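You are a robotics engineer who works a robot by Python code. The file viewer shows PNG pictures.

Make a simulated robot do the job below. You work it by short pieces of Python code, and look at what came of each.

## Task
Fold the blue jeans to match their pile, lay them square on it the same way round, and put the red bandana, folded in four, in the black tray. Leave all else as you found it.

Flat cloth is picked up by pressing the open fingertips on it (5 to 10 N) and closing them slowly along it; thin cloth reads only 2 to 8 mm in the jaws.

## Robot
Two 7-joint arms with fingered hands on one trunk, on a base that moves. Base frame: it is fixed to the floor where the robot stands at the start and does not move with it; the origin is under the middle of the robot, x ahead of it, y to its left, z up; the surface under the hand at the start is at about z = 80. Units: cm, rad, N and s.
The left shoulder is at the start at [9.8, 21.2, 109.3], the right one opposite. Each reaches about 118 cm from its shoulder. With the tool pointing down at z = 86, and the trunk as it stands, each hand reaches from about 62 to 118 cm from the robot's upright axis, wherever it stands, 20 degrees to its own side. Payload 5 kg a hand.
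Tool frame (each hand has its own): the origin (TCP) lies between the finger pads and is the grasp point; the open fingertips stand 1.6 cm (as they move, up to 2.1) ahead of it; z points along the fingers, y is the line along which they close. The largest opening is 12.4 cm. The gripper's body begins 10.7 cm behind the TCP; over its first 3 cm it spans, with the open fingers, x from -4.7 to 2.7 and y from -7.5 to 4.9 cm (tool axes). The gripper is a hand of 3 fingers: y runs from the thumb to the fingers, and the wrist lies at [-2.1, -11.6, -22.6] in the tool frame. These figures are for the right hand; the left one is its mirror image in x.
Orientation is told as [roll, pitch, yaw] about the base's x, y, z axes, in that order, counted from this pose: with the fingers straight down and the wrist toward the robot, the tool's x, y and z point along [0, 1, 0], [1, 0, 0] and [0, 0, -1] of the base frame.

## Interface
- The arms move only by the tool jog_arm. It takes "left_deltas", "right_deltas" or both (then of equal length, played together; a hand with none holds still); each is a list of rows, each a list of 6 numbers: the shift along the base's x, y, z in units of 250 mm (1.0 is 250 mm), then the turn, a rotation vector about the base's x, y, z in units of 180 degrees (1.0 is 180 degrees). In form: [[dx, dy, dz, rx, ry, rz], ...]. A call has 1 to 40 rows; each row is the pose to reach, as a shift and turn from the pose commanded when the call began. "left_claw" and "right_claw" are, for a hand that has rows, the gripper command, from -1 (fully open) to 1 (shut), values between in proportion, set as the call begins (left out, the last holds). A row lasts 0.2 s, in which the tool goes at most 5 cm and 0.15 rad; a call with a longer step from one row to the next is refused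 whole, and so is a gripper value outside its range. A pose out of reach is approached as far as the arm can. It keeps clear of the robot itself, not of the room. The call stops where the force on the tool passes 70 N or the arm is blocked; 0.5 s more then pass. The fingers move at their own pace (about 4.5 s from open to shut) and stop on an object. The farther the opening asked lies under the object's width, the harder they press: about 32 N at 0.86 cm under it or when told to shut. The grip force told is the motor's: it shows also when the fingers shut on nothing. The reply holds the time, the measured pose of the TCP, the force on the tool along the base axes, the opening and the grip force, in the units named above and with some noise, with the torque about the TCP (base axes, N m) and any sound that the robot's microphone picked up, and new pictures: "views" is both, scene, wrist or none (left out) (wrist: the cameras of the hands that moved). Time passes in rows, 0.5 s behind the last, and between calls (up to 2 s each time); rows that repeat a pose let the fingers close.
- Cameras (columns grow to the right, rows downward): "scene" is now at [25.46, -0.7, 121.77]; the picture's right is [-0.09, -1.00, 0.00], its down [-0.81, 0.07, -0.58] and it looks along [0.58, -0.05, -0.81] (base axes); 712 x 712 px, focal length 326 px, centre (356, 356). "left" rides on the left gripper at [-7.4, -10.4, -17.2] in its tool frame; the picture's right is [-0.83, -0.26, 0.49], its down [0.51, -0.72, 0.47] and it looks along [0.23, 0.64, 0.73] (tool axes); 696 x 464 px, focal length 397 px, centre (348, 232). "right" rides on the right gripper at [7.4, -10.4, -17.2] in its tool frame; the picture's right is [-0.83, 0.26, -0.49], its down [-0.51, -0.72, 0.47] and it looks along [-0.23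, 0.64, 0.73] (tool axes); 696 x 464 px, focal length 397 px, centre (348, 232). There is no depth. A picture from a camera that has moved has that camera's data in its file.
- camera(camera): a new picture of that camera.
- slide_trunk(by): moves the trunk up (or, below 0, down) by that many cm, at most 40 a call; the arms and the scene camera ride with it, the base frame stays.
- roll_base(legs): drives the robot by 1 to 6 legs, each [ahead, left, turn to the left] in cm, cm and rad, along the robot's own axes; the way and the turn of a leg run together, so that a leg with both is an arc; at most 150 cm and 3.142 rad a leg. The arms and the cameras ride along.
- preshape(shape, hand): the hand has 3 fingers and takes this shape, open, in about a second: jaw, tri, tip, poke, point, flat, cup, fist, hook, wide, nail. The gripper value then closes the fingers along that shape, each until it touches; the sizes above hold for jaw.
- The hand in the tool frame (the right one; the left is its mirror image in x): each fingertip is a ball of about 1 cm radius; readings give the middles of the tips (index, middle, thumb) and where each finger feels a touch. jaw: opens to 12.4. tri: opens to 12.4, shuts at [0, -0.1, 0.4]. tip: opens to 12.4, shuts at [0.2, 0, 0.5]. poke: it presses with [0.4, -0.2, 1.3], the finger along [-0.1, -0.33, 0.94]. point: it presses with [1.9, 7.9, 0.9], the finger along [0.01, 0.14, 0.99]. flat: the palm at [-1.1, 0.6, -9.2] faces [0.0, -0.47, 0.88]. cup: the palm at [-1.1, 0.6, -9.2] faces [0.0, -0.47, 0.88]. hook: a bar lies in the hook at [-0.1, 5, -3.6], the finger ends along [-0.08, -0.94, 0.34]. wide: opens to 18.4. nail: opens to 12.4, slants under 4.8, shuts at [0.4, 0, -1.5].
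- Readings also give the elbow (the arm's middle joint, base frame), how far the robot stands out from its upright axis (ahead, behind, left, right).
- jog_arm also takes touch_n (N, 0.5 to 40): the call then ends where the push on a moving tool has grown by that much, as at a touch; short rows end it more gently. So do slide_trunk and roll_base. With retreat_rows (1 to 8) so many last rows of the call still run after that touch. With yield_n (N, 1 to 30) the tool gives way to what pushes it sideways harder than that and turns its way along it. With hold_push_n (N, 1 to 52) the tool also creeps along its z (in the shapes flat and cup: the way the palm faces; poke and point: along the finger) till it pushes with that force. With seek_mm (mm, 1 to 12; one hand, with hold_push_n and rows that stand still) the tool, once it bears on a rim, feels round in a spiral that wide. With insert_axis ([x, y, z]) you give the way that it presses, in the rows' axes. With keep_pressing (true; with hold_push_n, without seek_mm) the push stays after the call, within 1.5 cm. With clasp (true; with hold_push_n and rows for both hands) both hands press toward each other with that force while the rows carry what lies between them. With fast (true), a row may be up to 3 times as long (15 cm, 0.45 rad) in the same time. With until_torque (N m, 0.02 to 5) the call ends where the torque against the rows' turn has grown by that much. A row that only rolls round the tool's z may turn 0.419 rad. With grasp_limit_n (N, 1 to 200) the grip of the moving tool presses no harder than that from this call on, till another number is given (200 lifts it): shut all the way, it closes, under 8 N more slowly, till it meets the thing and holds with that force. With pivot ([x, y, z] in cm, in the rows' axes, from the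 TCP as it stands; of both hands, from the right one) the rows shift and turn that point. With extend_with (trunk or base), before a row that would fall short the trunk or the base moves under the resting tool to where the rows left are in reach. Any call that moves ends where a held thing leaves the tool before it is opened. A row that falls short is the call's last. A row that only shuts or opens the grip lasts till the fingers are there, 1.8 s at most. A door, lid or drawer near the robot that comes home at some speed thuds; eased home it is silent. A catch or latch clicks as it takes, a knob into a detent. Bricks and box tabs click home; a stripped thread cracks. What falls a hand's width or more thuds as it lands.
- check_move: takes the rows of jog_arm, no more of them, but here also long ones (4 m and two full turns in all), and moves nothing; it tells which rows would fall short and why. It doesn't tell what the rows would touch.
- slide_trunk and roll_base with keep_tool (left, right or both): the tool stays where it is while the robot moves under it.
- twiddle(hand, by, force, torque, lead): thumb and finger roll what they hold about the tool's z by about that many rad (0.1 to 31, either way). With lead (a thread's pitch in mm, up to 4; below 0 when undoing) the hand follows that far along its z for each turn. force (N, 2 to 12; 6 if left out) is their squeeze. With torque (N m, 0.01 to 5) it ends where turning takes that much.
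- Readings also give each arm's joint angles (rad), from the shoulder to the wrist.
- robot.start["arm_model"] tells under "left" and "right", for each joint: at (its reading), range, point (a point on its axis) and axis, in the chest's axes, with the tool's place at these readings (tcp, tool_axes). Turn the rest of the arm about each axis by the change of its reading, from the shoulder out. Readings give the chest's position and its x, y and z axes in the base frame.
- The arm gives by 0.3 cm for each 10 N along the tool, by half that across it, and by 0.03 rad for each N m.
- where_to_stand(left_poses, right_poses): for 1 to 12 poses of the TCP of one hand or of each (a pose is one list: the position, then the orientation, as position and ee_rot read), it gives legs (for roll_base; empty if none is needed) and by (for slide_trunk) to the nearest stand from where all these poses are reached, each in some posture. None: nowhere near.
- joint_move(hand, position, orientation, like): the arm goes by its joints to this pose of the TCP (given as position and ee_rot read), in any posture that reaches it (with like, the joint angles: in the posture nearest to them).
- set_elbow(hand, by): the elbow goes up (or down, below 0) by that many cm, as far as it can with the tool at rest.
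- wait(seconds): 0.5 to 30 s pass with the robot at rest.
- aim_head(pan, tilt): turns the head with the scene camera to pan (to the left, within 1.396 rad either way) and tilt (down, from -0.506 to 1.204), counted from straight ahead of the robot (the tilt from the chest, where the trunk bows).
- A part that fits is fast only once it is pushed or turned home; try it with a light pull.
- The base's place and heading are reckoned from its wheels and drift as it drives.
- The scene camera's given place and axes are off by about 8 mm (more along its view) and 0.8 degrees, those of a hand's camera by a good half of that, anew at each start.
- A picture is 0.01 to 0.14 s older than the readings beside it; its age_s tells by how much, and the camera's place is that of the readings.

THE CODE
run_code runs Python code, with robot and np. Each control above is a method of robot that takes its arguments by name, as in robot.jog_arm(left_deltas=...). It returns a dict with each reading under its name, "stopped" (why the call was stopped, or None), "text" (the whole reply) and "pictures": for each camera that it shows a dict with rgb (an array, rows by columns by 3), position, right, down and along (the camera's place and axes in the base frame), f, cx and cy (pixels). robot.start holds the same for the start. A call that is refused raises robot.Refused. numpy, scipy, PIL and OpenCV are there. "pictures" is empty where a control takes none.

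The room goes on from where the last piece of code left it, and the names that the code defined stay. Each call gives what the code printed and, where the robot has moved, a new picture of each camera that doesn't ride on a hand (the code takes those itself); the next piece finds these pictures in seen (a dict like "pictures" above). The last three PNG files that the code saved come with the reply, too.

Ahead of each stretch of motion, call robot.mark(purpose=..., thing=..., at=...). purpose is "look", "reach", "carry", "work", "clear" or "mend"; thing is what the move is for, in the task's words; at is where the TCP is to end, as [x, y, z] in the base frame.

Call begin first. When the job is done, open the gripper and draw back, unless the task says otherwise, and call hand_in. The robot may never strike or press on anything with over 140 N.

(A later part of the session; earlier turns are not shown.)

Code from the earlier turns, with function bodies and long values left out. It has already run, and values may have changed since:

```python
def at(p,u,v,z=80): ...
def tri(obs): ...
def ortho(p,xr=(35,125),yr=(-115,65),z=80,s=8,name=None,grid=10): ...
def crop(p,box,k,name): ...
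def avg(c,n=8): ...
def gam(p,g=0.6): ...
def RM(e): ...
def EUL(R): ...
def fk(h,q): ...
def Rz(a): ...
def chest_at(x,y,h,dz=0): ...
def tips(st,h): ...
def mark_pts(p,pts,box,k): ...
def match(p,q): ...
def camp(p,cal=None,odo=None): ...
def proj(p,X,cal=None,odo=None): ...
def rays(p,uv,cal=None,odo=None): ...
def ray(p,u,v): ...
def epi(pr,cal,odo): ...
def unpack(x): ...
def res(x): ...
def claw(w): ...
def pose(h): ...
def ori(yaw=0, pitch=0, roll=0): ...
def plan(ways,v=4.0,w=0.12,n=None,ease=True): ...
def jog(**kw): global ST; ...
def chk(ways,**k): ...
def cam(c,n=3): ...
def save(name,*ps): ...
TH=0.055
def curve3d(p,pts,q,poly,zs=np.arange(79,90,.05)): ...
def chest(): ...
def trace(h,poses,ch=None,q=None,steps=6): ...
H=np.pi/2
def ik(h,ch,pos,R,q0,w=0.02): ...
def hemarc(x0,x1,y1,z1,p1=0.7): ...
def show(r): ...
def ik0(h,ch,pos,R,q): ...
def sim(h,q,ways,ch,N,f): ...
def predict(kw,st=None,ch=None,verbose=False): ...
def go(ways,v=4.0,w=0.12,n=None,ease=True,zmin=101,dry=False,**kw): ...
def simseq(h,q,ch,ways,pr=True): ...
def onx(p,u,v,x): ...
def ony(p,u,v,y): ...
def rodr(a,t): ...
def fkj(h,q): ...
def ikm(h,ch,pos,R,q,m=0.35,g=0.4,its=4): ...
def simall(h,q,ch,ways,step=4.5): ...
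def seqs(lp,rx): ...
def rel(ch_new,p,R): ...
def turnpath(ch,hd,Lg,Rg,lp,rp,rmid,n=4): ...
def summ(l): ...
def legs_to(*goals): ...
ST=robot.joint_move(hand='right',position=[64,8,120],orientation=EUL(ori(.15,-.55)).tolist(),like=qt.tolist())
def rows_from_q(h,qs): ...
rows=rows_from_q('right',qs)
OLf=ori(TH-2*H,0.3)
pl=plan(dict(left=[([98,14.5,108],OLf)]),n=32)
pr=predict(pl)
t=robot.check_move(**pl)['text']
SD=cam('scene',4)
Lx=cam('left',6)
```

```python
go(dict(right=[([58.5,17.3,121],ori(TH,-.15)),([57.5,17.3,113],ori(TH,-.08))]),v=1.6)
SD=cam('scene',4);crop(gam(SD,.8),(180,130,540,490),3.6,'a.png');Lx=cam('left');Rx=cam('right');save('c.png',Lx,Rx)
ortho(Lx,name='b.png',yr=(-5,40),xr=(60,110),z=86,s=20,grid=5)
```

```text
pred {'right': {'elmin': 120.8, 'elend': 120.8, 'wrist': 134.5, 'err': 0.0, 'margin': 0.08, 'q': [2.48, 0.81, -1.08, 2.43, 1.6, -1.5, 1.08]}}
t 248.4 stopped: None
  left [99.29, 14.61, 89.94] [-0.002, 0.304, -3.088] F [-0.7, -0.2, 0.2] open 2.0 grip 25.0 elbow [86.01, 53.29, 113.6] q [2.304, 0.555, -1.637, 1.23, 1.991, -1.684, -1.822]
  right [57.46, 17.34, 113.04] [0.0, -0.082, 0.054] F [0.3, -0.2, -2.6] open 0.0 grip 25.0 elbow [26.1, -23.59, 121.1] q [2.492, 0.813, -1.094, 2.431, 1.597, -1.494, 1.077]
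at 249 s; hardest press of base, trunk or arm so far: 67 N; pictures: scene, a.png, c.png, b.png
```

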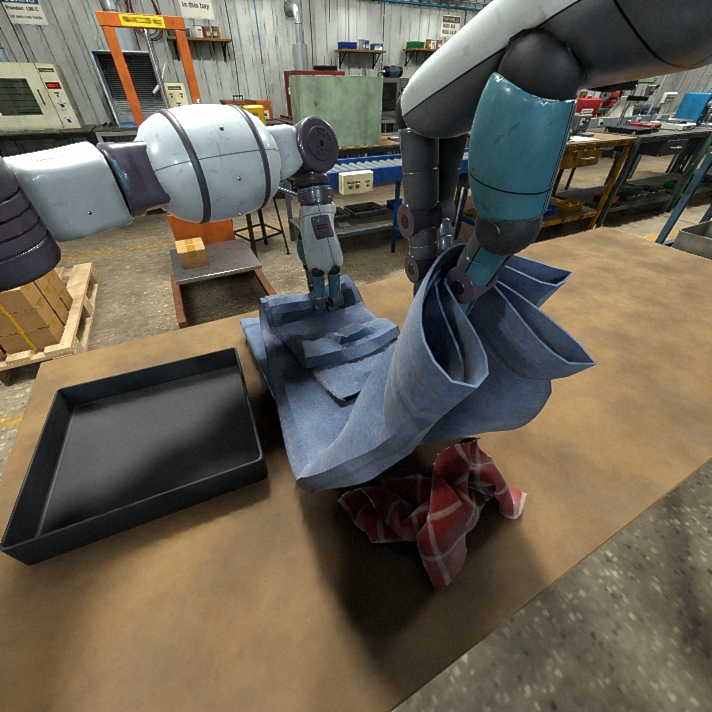

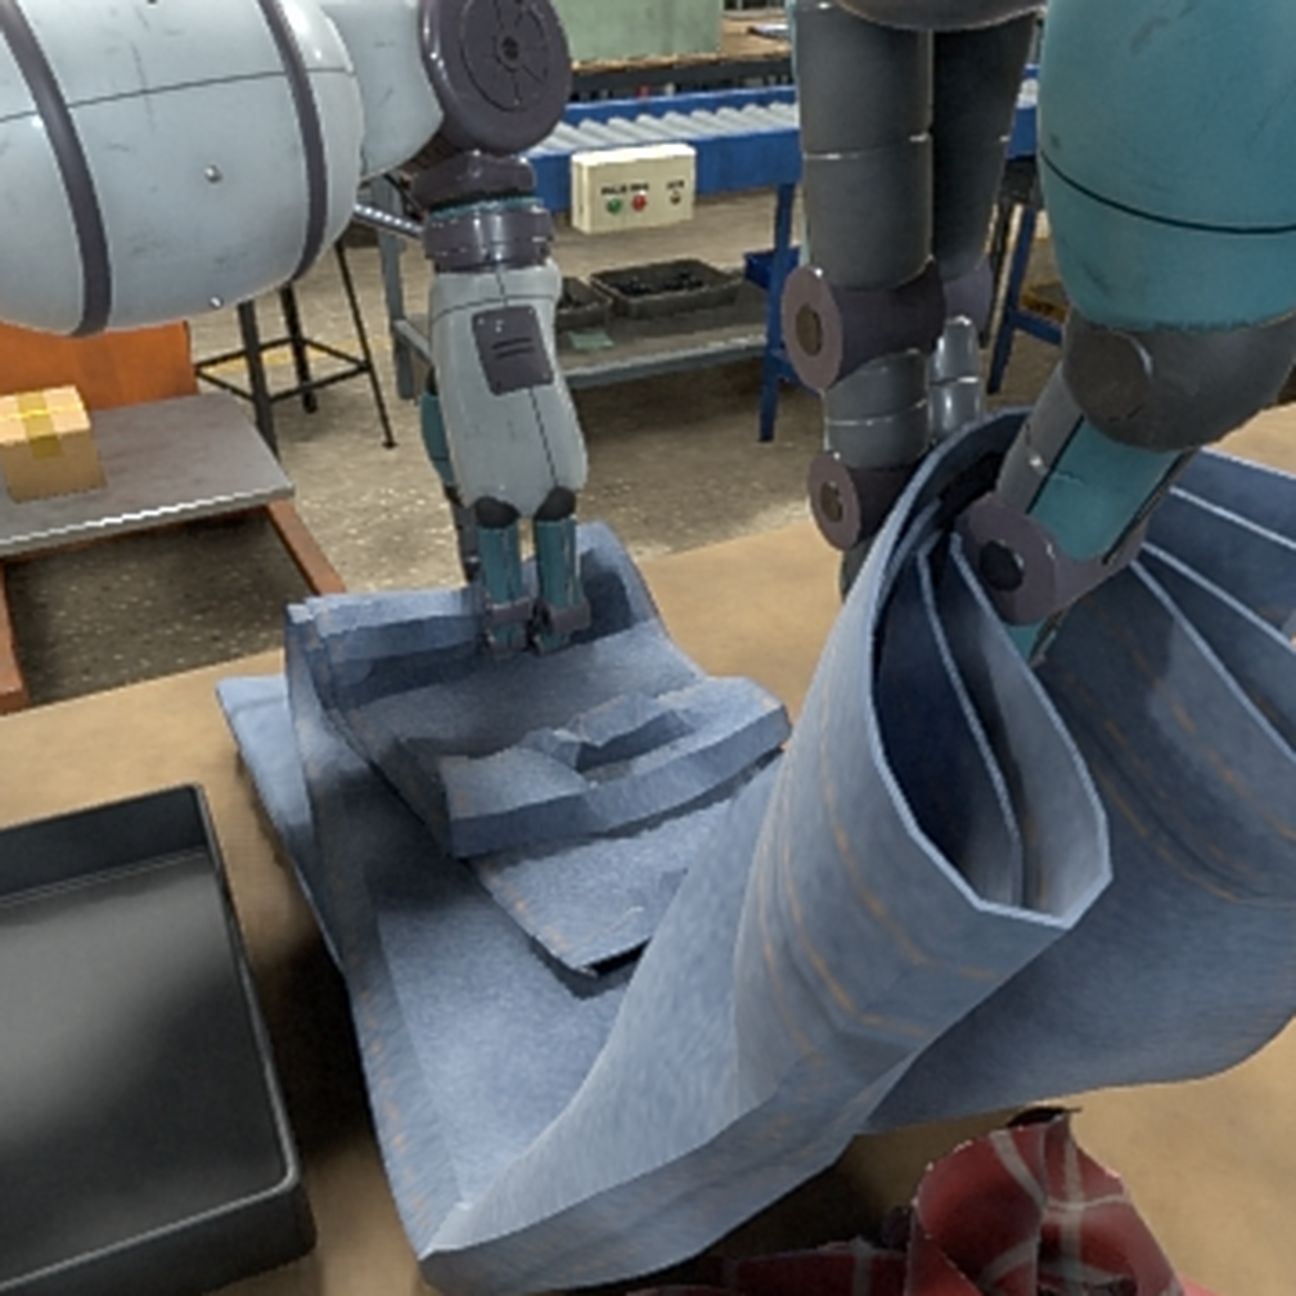

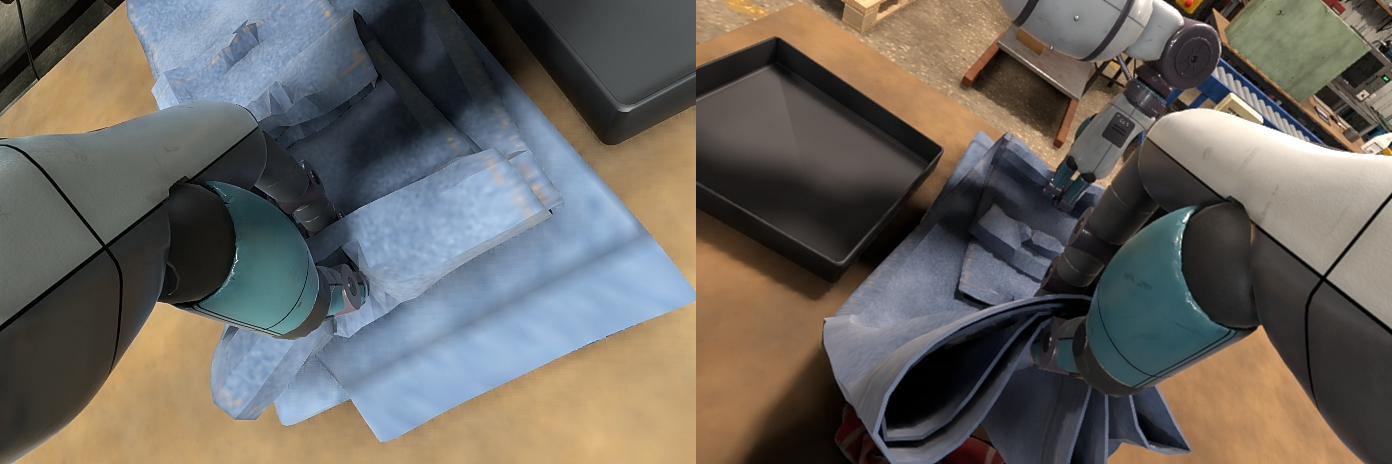

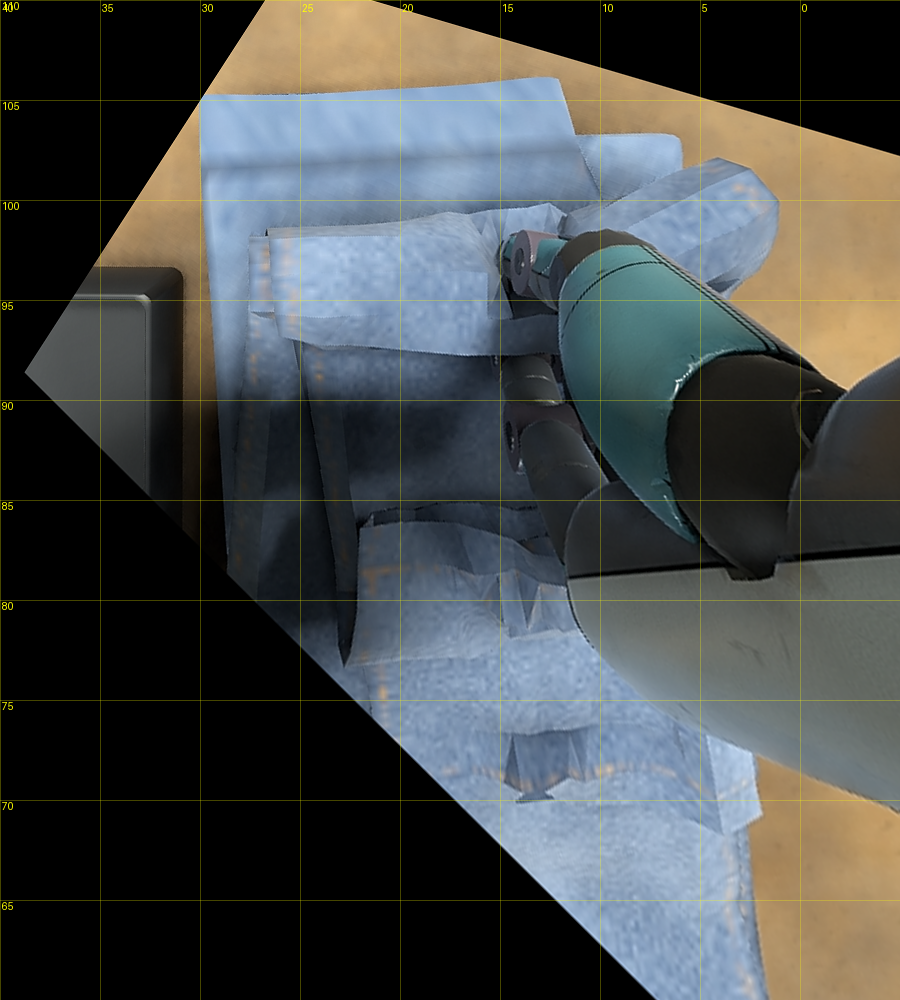

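```python
robot.mark(purpose='clear',thing='blue jeans',at=[102,14.7,91.5])
go(dict(left=[([99.9,14.6,90.3],ori(TH-2*H,0.25)),([102,14.7,91.3],ori(TH-2*H,0.25))]),n=12,left_claw=claw(9))
SD=cam('scene',4);crop(gam(SD,.8),(200,220,440,460),5.4,'a.png');Lx=cam('left');Rx=cam('right');save('c.png',Lx,Rx)
ortho(Lx,name='b.png',yr=(-5,40),xr=(60,110),z=86.5,s=20,grid=5)
```

```text
pred {'left': {'elmin': 113.7, 'elend': 116.1, 'wrist': 114.9, 'err': 0.0, 'margin': 0.3, 'q': [2.37, 0.51, -1.75, 1.08, 2.12, -1.7, -1.94]}}
t 251.5 stopped: None
  left [101.96, 14.71, 91.19] [0.004, 0.249, -3.086] F [-0.4, -0.4, -0.2] open 9.11 grip 0.1 elbow [85.79, 51.49, 113.49] q [2.297, 0.517, -1.611, 1.084, 2.018, -1.758, -1.906]
  right [57.47, 17.35, 113.09] [0.0, -0.082, 0.054] F [0.4, -0.2, -2.5] open 0.0 grip 25.3 elbow [26.1, -23.59, 121.1] q [2.492, 0.813, -1.094, 2.431, 1.599, -1.494, 1.077]
at 252 s; hardest press of base, trunk or arm so far: 67 N; pictures: scene, a.png, c.png, b.png
```

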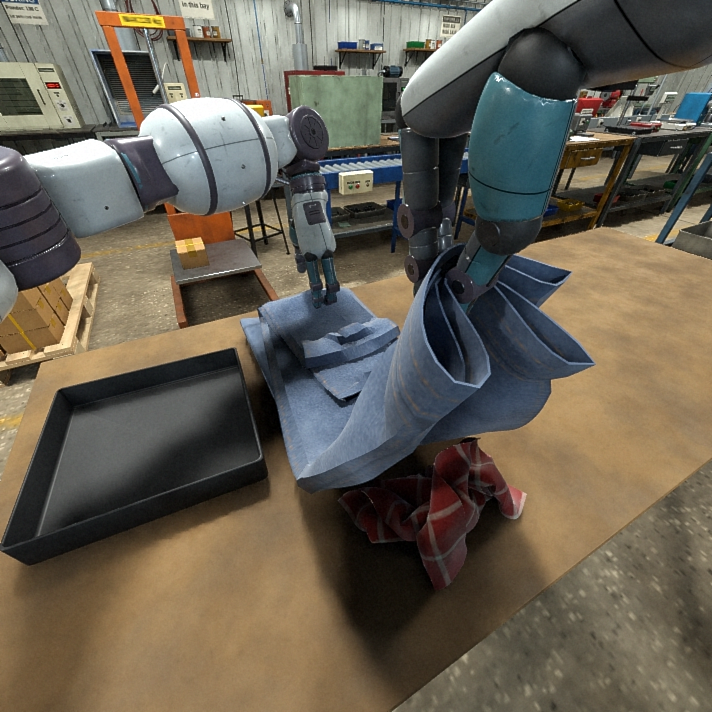

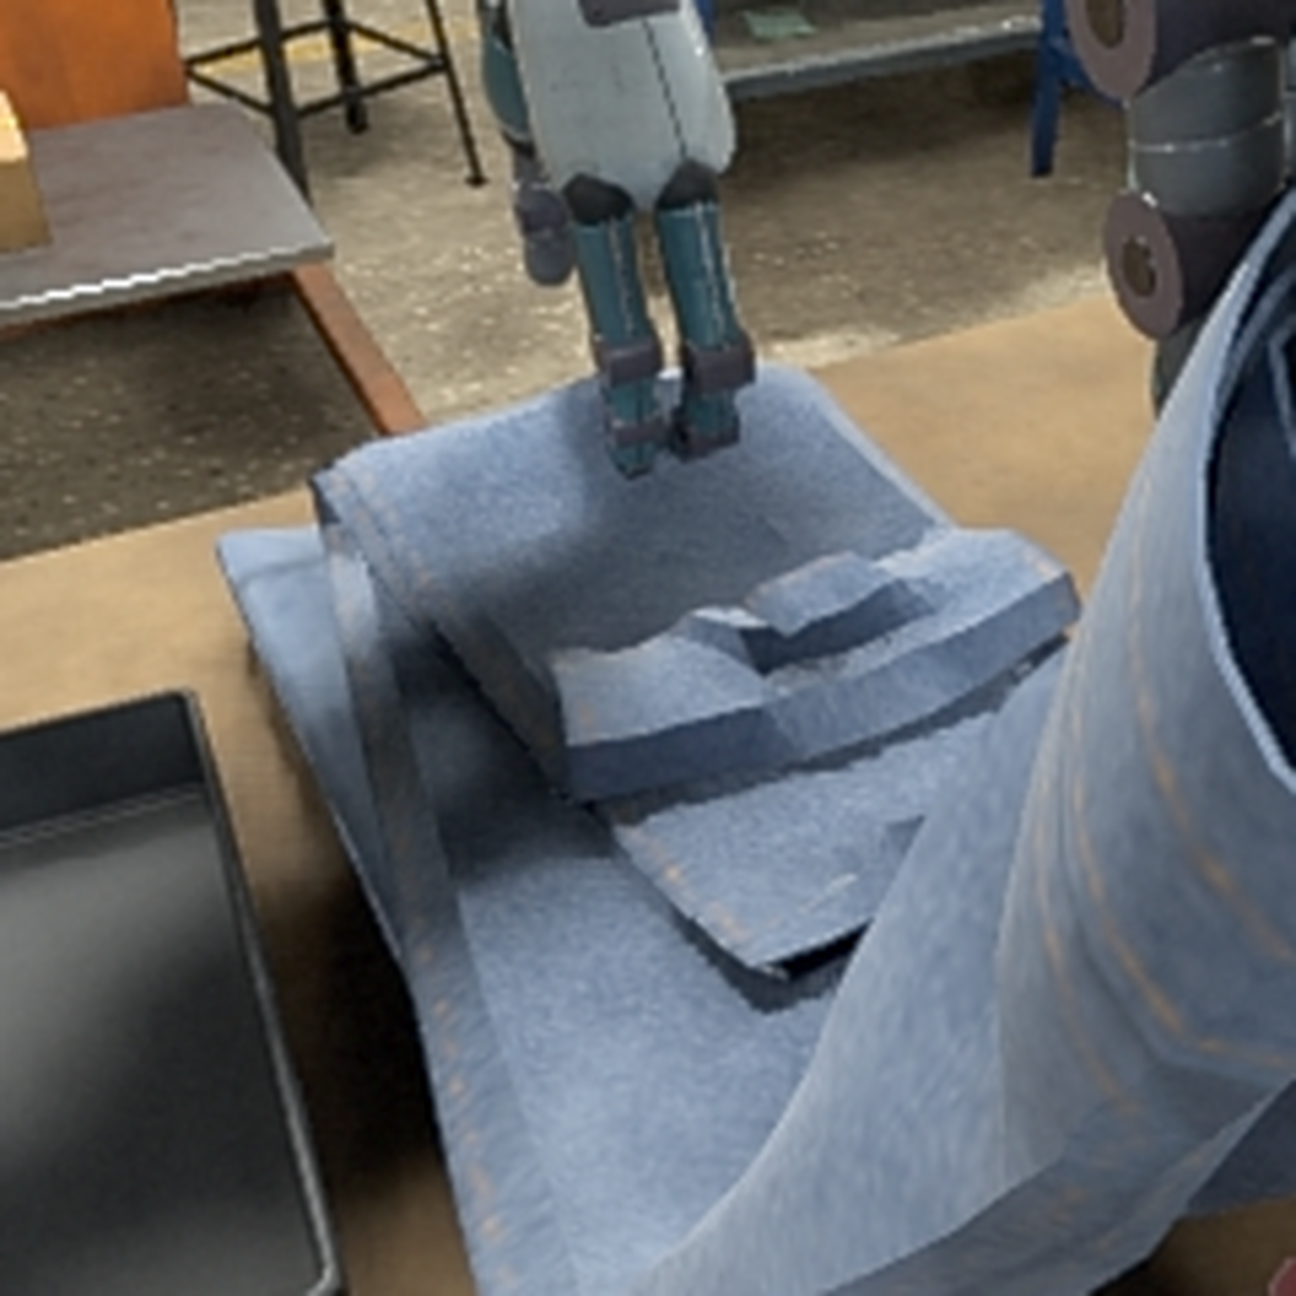

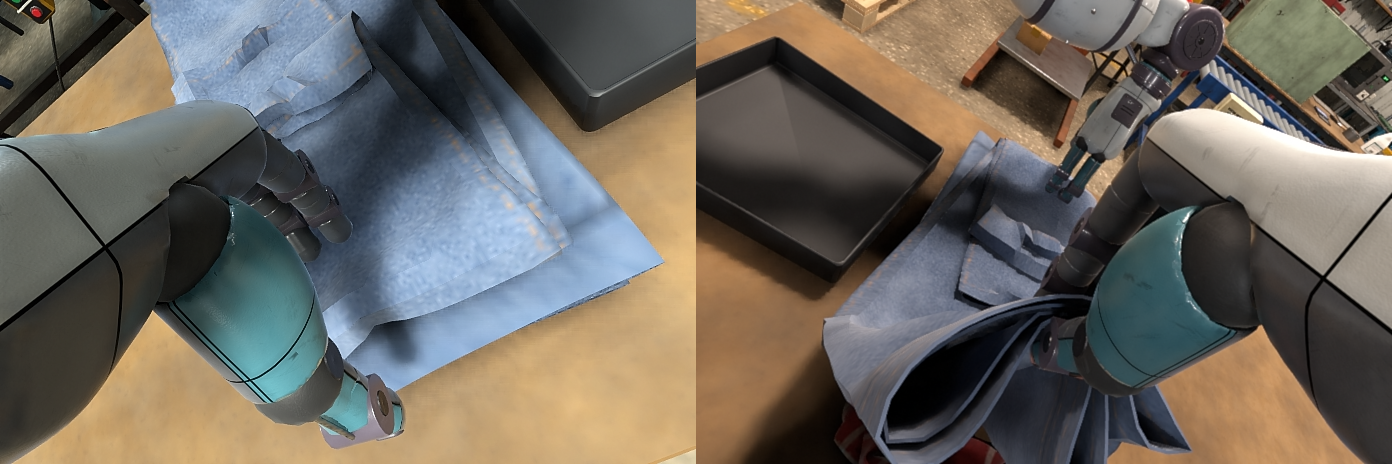

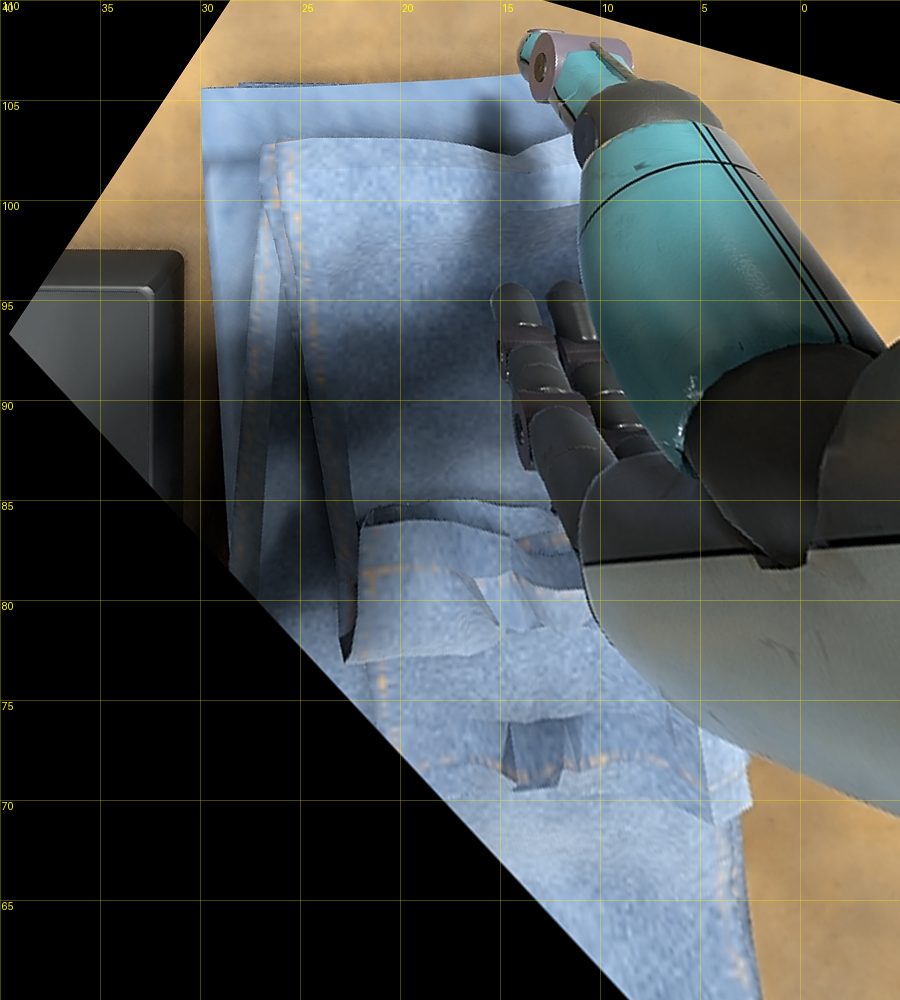

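```python
import inspect
ps=cam('scene',4); pl_=cam('left',4); pr_=cam('right',4)
save('a.png',ps); save('b.png',pl_,pr_)
print(ST['text'])
```

```text
clock: 251.5
left_position: [101.96, 14.71, 91.19]
left_ee_rot: [0.004, 0.249, -3.086]
left_wrist_force: [-0.4, -0.4, -0.2]
left_torque: [0.05, -0.07, -0.04]
left_opening: 9.11
left_gripper_force: 0.1
left_shape: jaw
left_fingertips: [[-0.93, 5.46, 0.45], [1.52, 5.5, 0.5], [0.03, -5.55, 0.46]]
left_joint angles: [2.297, 0.517, -1.611, 1.084, 2.018, -1.758, -1.906]
left_elbow: [85.79, 51.49, 113.49]
right_position: [57.47, 17.35, 113.09]
right_ee_rot: [0.0, -0.082, 0.054]
right_wrist_force: [0.4, -0.2, -2.5]
right_torque: [0.09, -0.03, 0.06]
right_opening: 0.0
right_gripper_force: 25.3
right_shape: jaw
right_fingertips: [[0.6, 0.47, 0.52], [-1.46, 0.4, 0.63], [-0.3, -1.61, 0.44]]
right_joint angles: [2.492, 0.813, -1.094, 2.431, 1.599, -1.494, 1.077]
right_elbow: [26.1, -23.59, 121.1]
left joints allow a turn about the tool's z of: [1.222, -4.538]
trunk travel left (down, up): [-28.1, 28.2]
robot x, y, heading: [18.75, 44.5, -0.568]
stands out: [98.0, 30.0, 50.0, 62.0]
chest position: [25.66, 40.4, 110.43]
chest axes: [[0.6832, -0.4361, -0.5857], [0.538, 0.8429, 0.0], [0.4937, -0.3151, 0.8105]]
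head pan, tilt: [0.15, 0.702]
hardest press of base, trunk or arm so far: 67 N
stops so far: 2
at 252 s; hardest press of base, trunk or arm so far: 67 N; pictures: a.png, b.png
```

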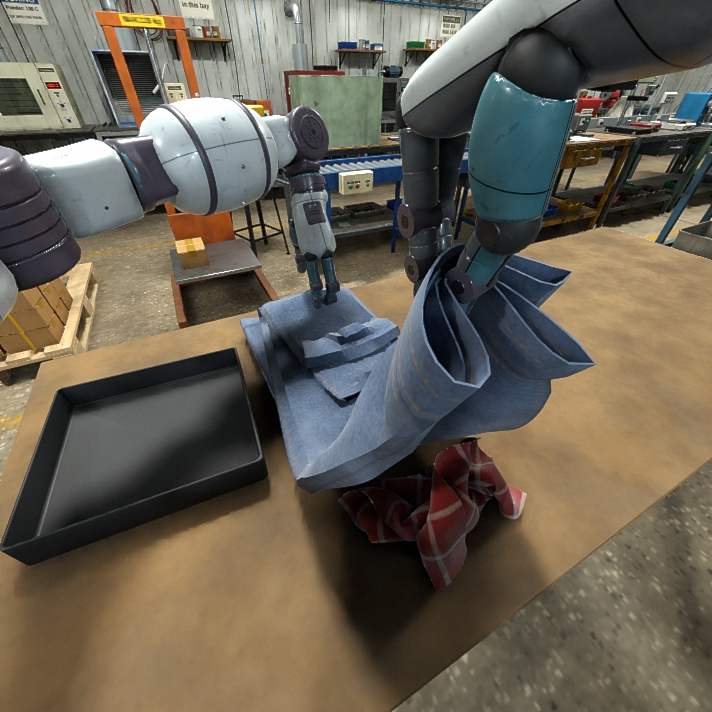

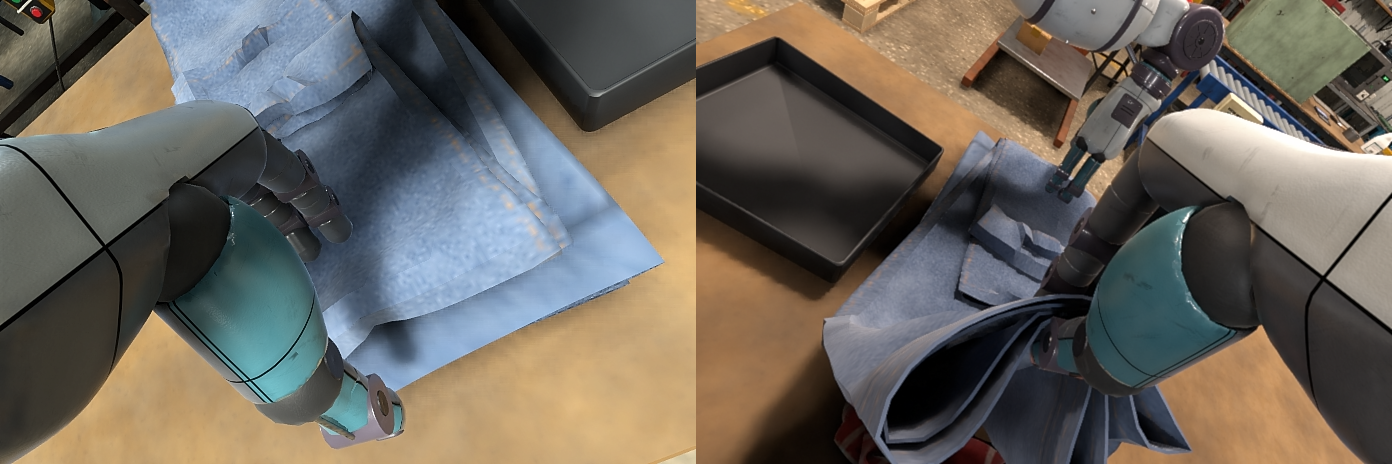

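```python
crop(ps,(230,270,430,500),4.5,'a.png')
crop(pr_,(200,110,440,350),4,'b.png')
crop(pl_,(140,0,460,200),3.5,'c.png')
```

```text
at 252 s; hardest press of base, trunk or arm so far: 67 N; pictures: a.png, b.png, c.png
```

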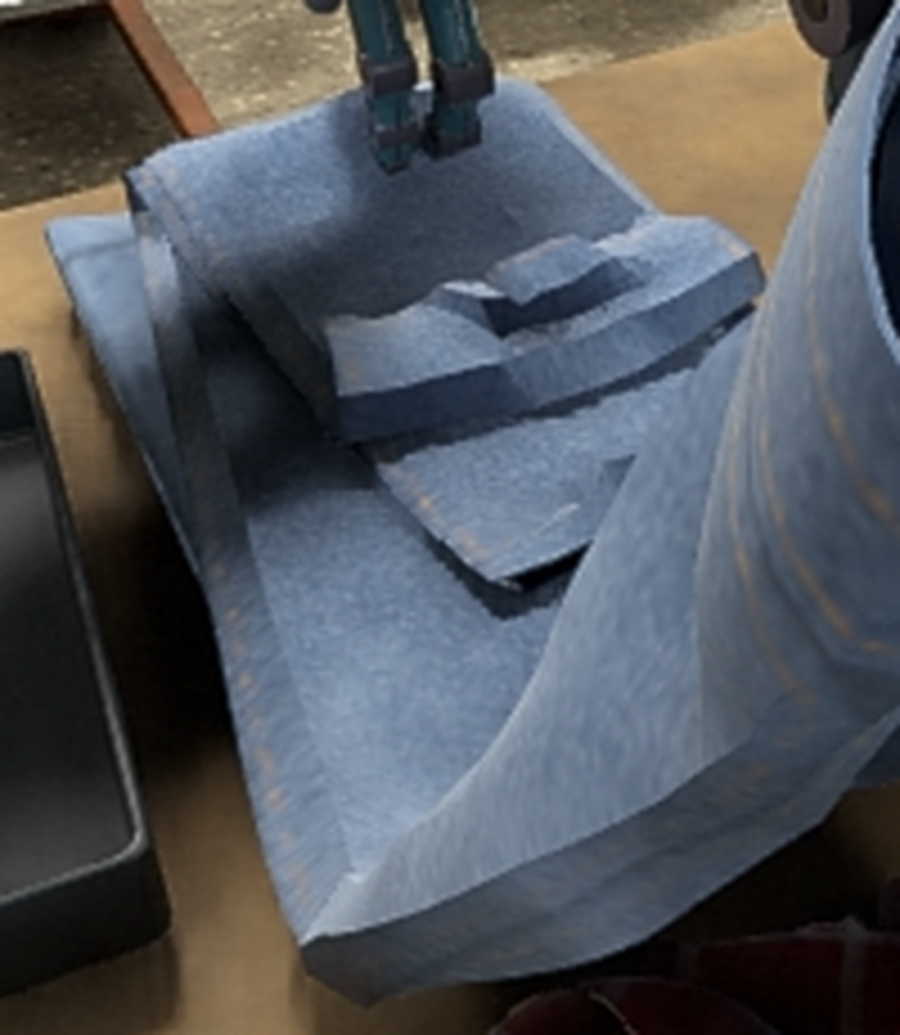

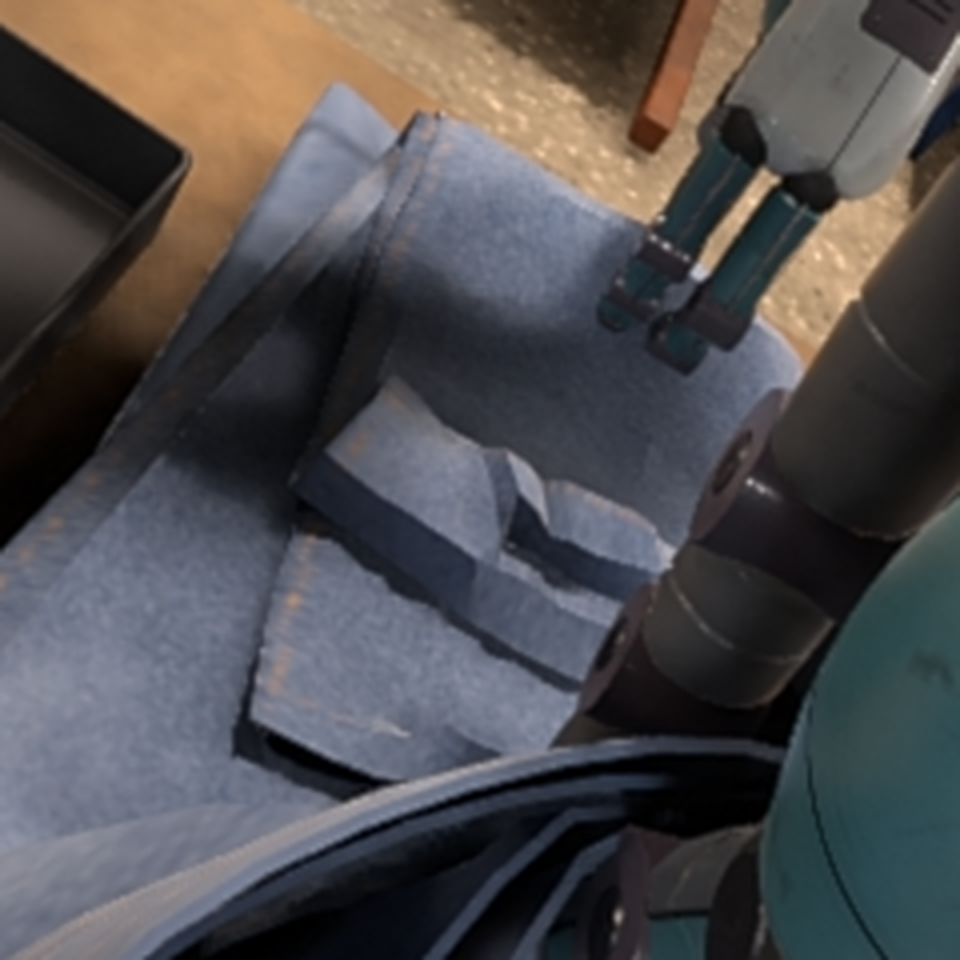

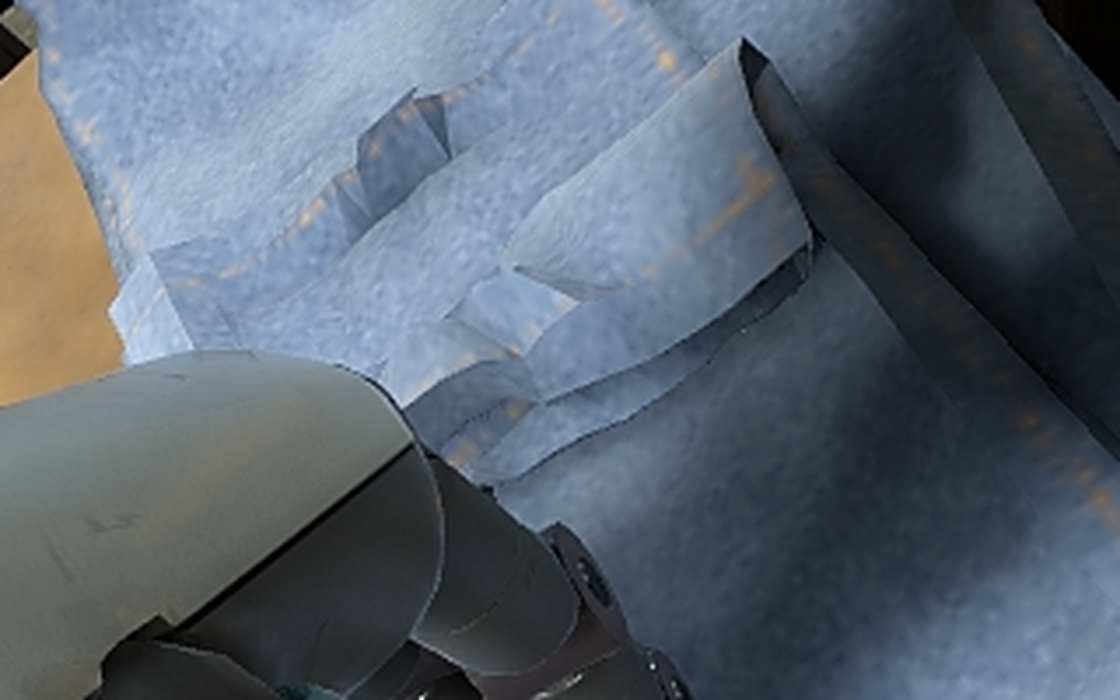

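```python
S=lambda u,v:(ps,230+u/4.5,270+v/4.5); Rr_=lambda u,v:(pr_,200+u/4,110+v/4); L=lambda u,v:(pl_,140+u/3.5,v/3.5)
print('flap L corner',tri([S(330,320),Rr_(392,378),L(812,240)]))
print('fold L top',tri([S(340,400),Rr_(327,452),L(745,40)]))
print('crimp',tri([S(502,342),Rr_(500,548),L(505,265)]))
print('crimp top',tri([S(445,287),Rr_(487,450),L(525,355)]))
print('inner hem corner',tri([S(500,580),Rr_(252,718)]))
print('hemfold L',tri([S(135,170),Rr_(420,115),(pl_,568,245)]))
for z in (87,88):
    print(z,[at(*L(u,v),z).round(1) for u,v in [(800,285),(650,400),(490,485),(535,402)]], at(*S(720,215),z).round(1))
for yaw in (TH-H,TH-H-0.3,TH-H-0.5,TH-H-0.8):
    print(yaw)
    try:
        go(dict(left=[((92,13.5,90),ori(yaw,0)),((88,13.5,88),ori(yaw,0)),((82,13,88),ori(yaw,0)),((78,13,90),ori(yaw,0)),((72,13,88.5),ori(yaw,0))]),dry=True)
    except Exception as e: print(e)
```

```text
flap L corner (array([86.27, 21.62, 89.16]), [array([-2.3,  0. ]), array([-0.5,  0.5]), array([-5.2,  2.5])])
fold L top (array([81.02, 22.49, 89.66]), [array([-0.8, -0.9]), array([-2.3,  0.2]), array([-3.5,  2.6])])
crimp (array([81.94, 15.66, 89.39]), [array([ 0. , -0.3]), array([-1.3, -0.2]), array([-1.6,  0.9])])
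crimp top (array([85.41, 16.63, 89.95]), [array([ 0.3, -0.3]), array([5.6, 2.2]), array([11.1, -5.5])])
inner hem corner (array([72.  , 19.91, 87.88]), [array([-0.9, -0.5]), array([0.2, 1.2])])
hemfold L (array([102.96,  26.14,  87.49]), [array([-1.5,  0.6]), array([ 0.3, -0.7]), array([-7.3,  2.1])])
87 [array([85.2, 21.3, 87. ]), array([85.5, 17.1, 87. ]), array([84.9, 12.7, 87. ]), array([83.6, 14.5, 87. ])] [89.4  2.  87. ]
88 [array([86.1, 21.3, 88. ]), array([86.4, 17.3, 88. ]), array([85.9, 13.1, 88. ]), array([84.6, 14.8, 88. ])] [88.1  2.8 88. ]
-1.5157963267948966
pred {'left': {'elmin': 113.3, 'elend': 118.3, 'wrist': 110.6, 'err': 0.0, 'margin': 0.27, 'q': [2.49, 0.83, -1.86, 2.21, 1.36, -0.81, 0.54]}}
every row is in reach
left fingertips at the last pose, as now bent (base frame): [[71.5, 7.5, 88.0], [73.9, 7.6, 88.0], [71.8, 18.6, 88.1]]
-1.8157963267948967
pred {'left': {'elmin': 113.0, 'elend': 116.6, 'wrist': 110.6, 'err': 0.0, 'margin': 0.27, 'q': [2.43, 0.83, -1.81, 2.13, 1.66, -0.79, 0.03]}}
every row is in reach
left fingertips at the last pose, as now bent (base frame): [[69.9, 7.9, 88.0], [72.2, 7.3, 88.0], [73.4, 18.4, 88.1]]
-2.015796326794897
pred {'left': {'elmin': 112.4, 'elend': 115.1, 'wrist': 110.6, 'err': 0.0, 'margin': 0.27, 'q': [2.38, 0.82, -1.75, 2.06, 1.84, -0.84, -0.3]}}
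every row is in reach
left fingertips at the last pose, as now bent (base frame): [[68.9, 8.5, 88.0], [71.1, 7.4, 88.0], [74.5, 18.0, 88.1]]
-2.3157963267948967
pred {'left': {'elmin': 111.3, 'elend': 113.2, 'wrist': 110.6, 'err': 0.0, 'margin': 0.27, 'q': [2.32, 0.78, -1.68, 1.97, 2.04, -0.99, -0.7]}}
every row is in reach
left fingertips at the last pose, as now bent (base frame): [[67.7, 9.6, 88.0], [69.4, 7.9, 88.0], [75.9, 17.1, 88.1]]
at 252 s; hardest press of base, trunk or arm so far: 67 N; pictures: scene
```

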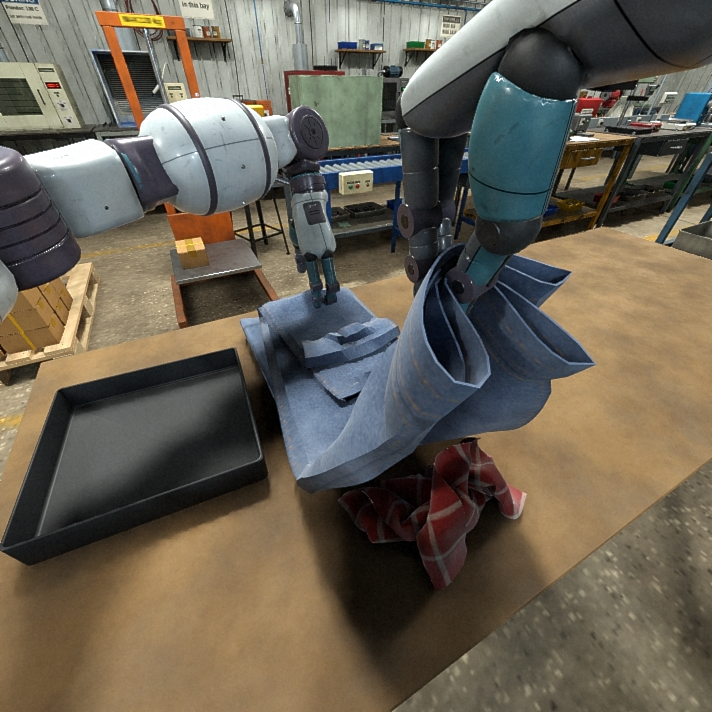

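```python
robot.mark(purpose="reach",thing="blue jeans (folded-back hem end)",at=[90,13.2,89])
Rs=ori(TH-H,0)
r=go(dict(left=[((97,14,92.6),ori(TH-H-0.75,0.1)),((91.5,13.2,90.6),Rs)]),left_claw=claw(8.5))
r=go(dict(left=[((90.8,13.2,87.2),Rs)]),v=0.6,ease=False,touch_n=2.0)
print(tips(ST,'left'))
ps=cam('scene',3); pl_=cam('left',3); pr_=cam('right',3)
crop(ps,(230,250,430,480),4,'a.png'); save('b.png',pl_,pr_)
```

```text
pred {'left': {'elmin': 113.9, 'elend': 116.5, 'wrist': 113.2, 'err': 0.0, 'margin': 0.27, 'q': [2.44, 0.86, -1.81, 1.78, 1.76, -0.84, -0.07]}}
t 255.9 stopped: None
  left [91.61, 13.13, 90.61] [-0.005, -0.005, -1.513] F [-0.4, -0.3, -0.1] open 8.58 grip 0.0 elbow [84.69, 68.39, 115.48] q [2.403, 0.866, -1.766, 1.773, 1.744, -0.859, -0.073]
  right [57.41, 17.34, 113.06] [0.0, -0.082, 0.054] F [0.5, -0.1, -2.4] open 0.0 grip 25.4 elbow [26.01, -23.59, 121.11] q [2.492, 0.813, -1.094, 2.433, 1.599, -1.494, 1.077]
pred {'left': {'elmin': 114.3, 'elend': 114.3, 'wrist': 109.8, 'err': 0.0, 'margin': 0.57, 'q': [2.37, 0.87, -1.79, 1.8, 1.69, -0.81, -0.05]}}
t 257.8 stopped: stopped in row 6 (left hand): the force on the tool changed by as much as was asked; the commanded pose now lies on the row's line, as far along as the tool got
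  left [90.98, 13.25, 88.13] [0.0, 0.003, -1.513] F [0.2, 0.1, 0.9] open 8.61 grip 0.1 elbow [84.79, 68.31, 114.4] q [2.37, 0.867, -1.772, 1.794, 1.695, -0.84, -0.047]
  right [57.42, 17.33, 112.99] [0.0, -0.082, 0.054] F [0.1, -0.3, -2.5] open 0.0 grip 24.7 elbow [26.01, -23.59, 121.11] q [2.492, 0.813, -1.094, 2.433, 1.597, -1.494, 1.079]
  > stopped in row 6 (left hand): the force on the tool changed by as much as was asked; the commanded pose now lies on the row's line, as far along as the tool got
[[90.46  7.98 87.64]
 [92.87  8.14 87.7 ]
 [90.61 18.57 87.76]]
at 258 s; hardest press of base, trunk or arm so far: 67 N; pictures: scene, a.png, b.png
```

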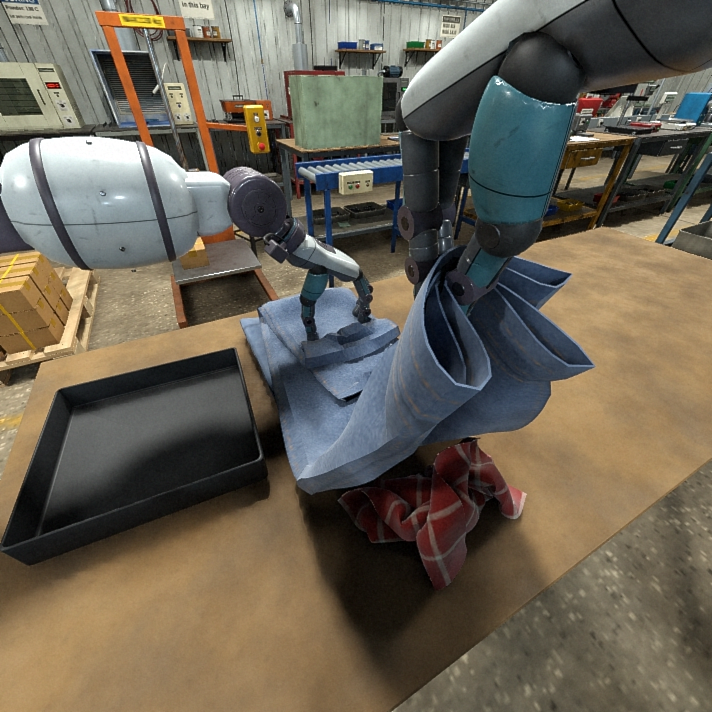

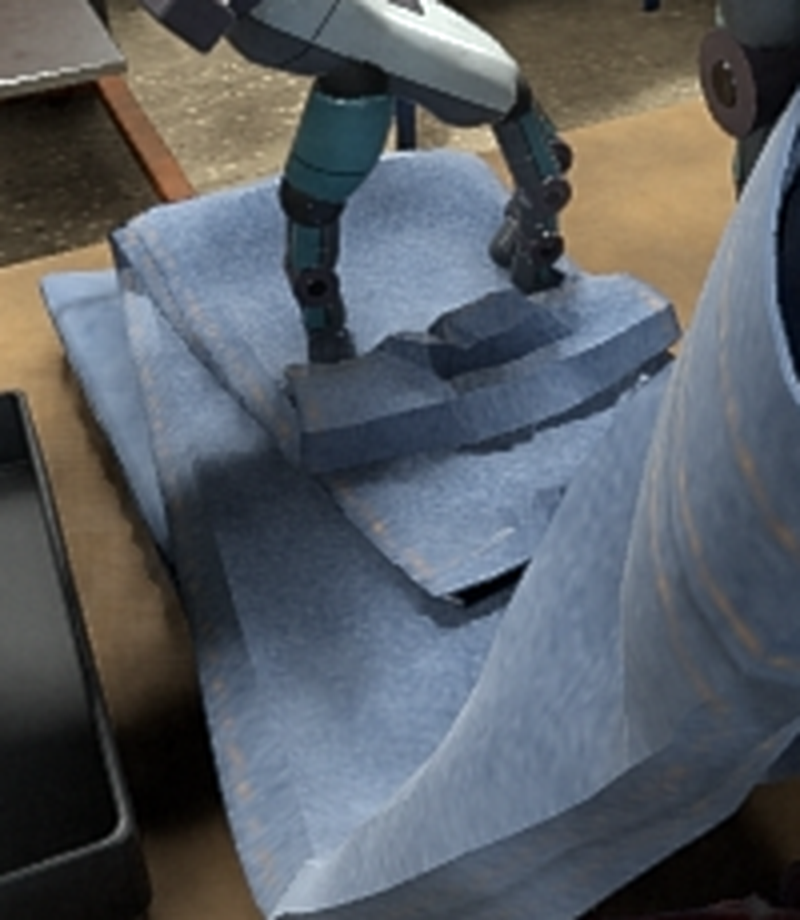

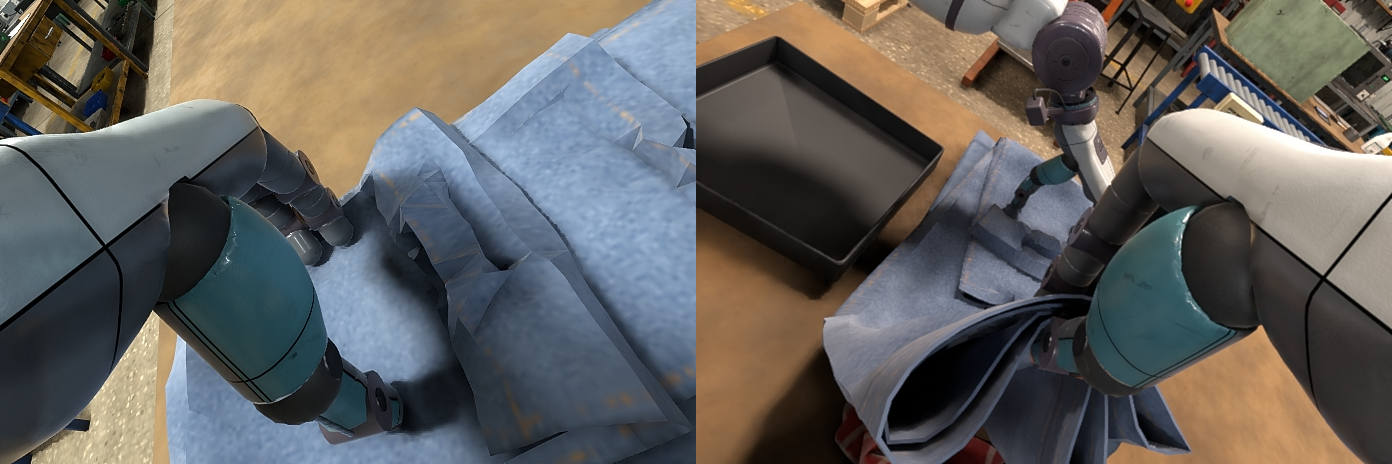

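```python
robot.mark(purpose="work",thing="blue jeans (smooth the hem end out)",at=[73,12.6,89.5])
r=go(dict(left=[((83.6,12.9,88.3),Rs)]),v=1.3)
ps=cam('scene',3); pl_=cam('left',3); pr_=cam('right',3)
crop(ps,(230,250,430,480),4,'a.png'); save('b.png',pl_,pr_)
```

```text
pred {'left': {'elmin': 114.4, 'elend': 115.4, 'wrist': 110.7, 'err': 0.0, 'margin': 0.55, 'q': [2.41, 0.87, -1.8, 1.97, 1.57, -0.82, 0.17]}}
t 259.9 stopped: None
  left [83.65, 12.9, 88.31] [0.002, 0.001, -1.522] F [0.5, -0.2, 0.6] open 8.55 grip 0.0 elbow [84.69, 68.62, 115.39] q [2.403, 0.871, -1.796, 1.963, 1.571, -0.822, 0.162]
  right [57.42, 17.35, 112.99] [0.0, -0.082, 0.054] F [0.6, -0.2, -2.5] open 0.0 grip 25.0 elbow [26.01, -23.59, 121.11] q [2.491, 0.815, -1.096, 2.435, 1.595, -1.492, 1.079]
at 260 s; hardest press of base, trunk or arm so far: 67 N; pictures: scene, a.png, b.png
```

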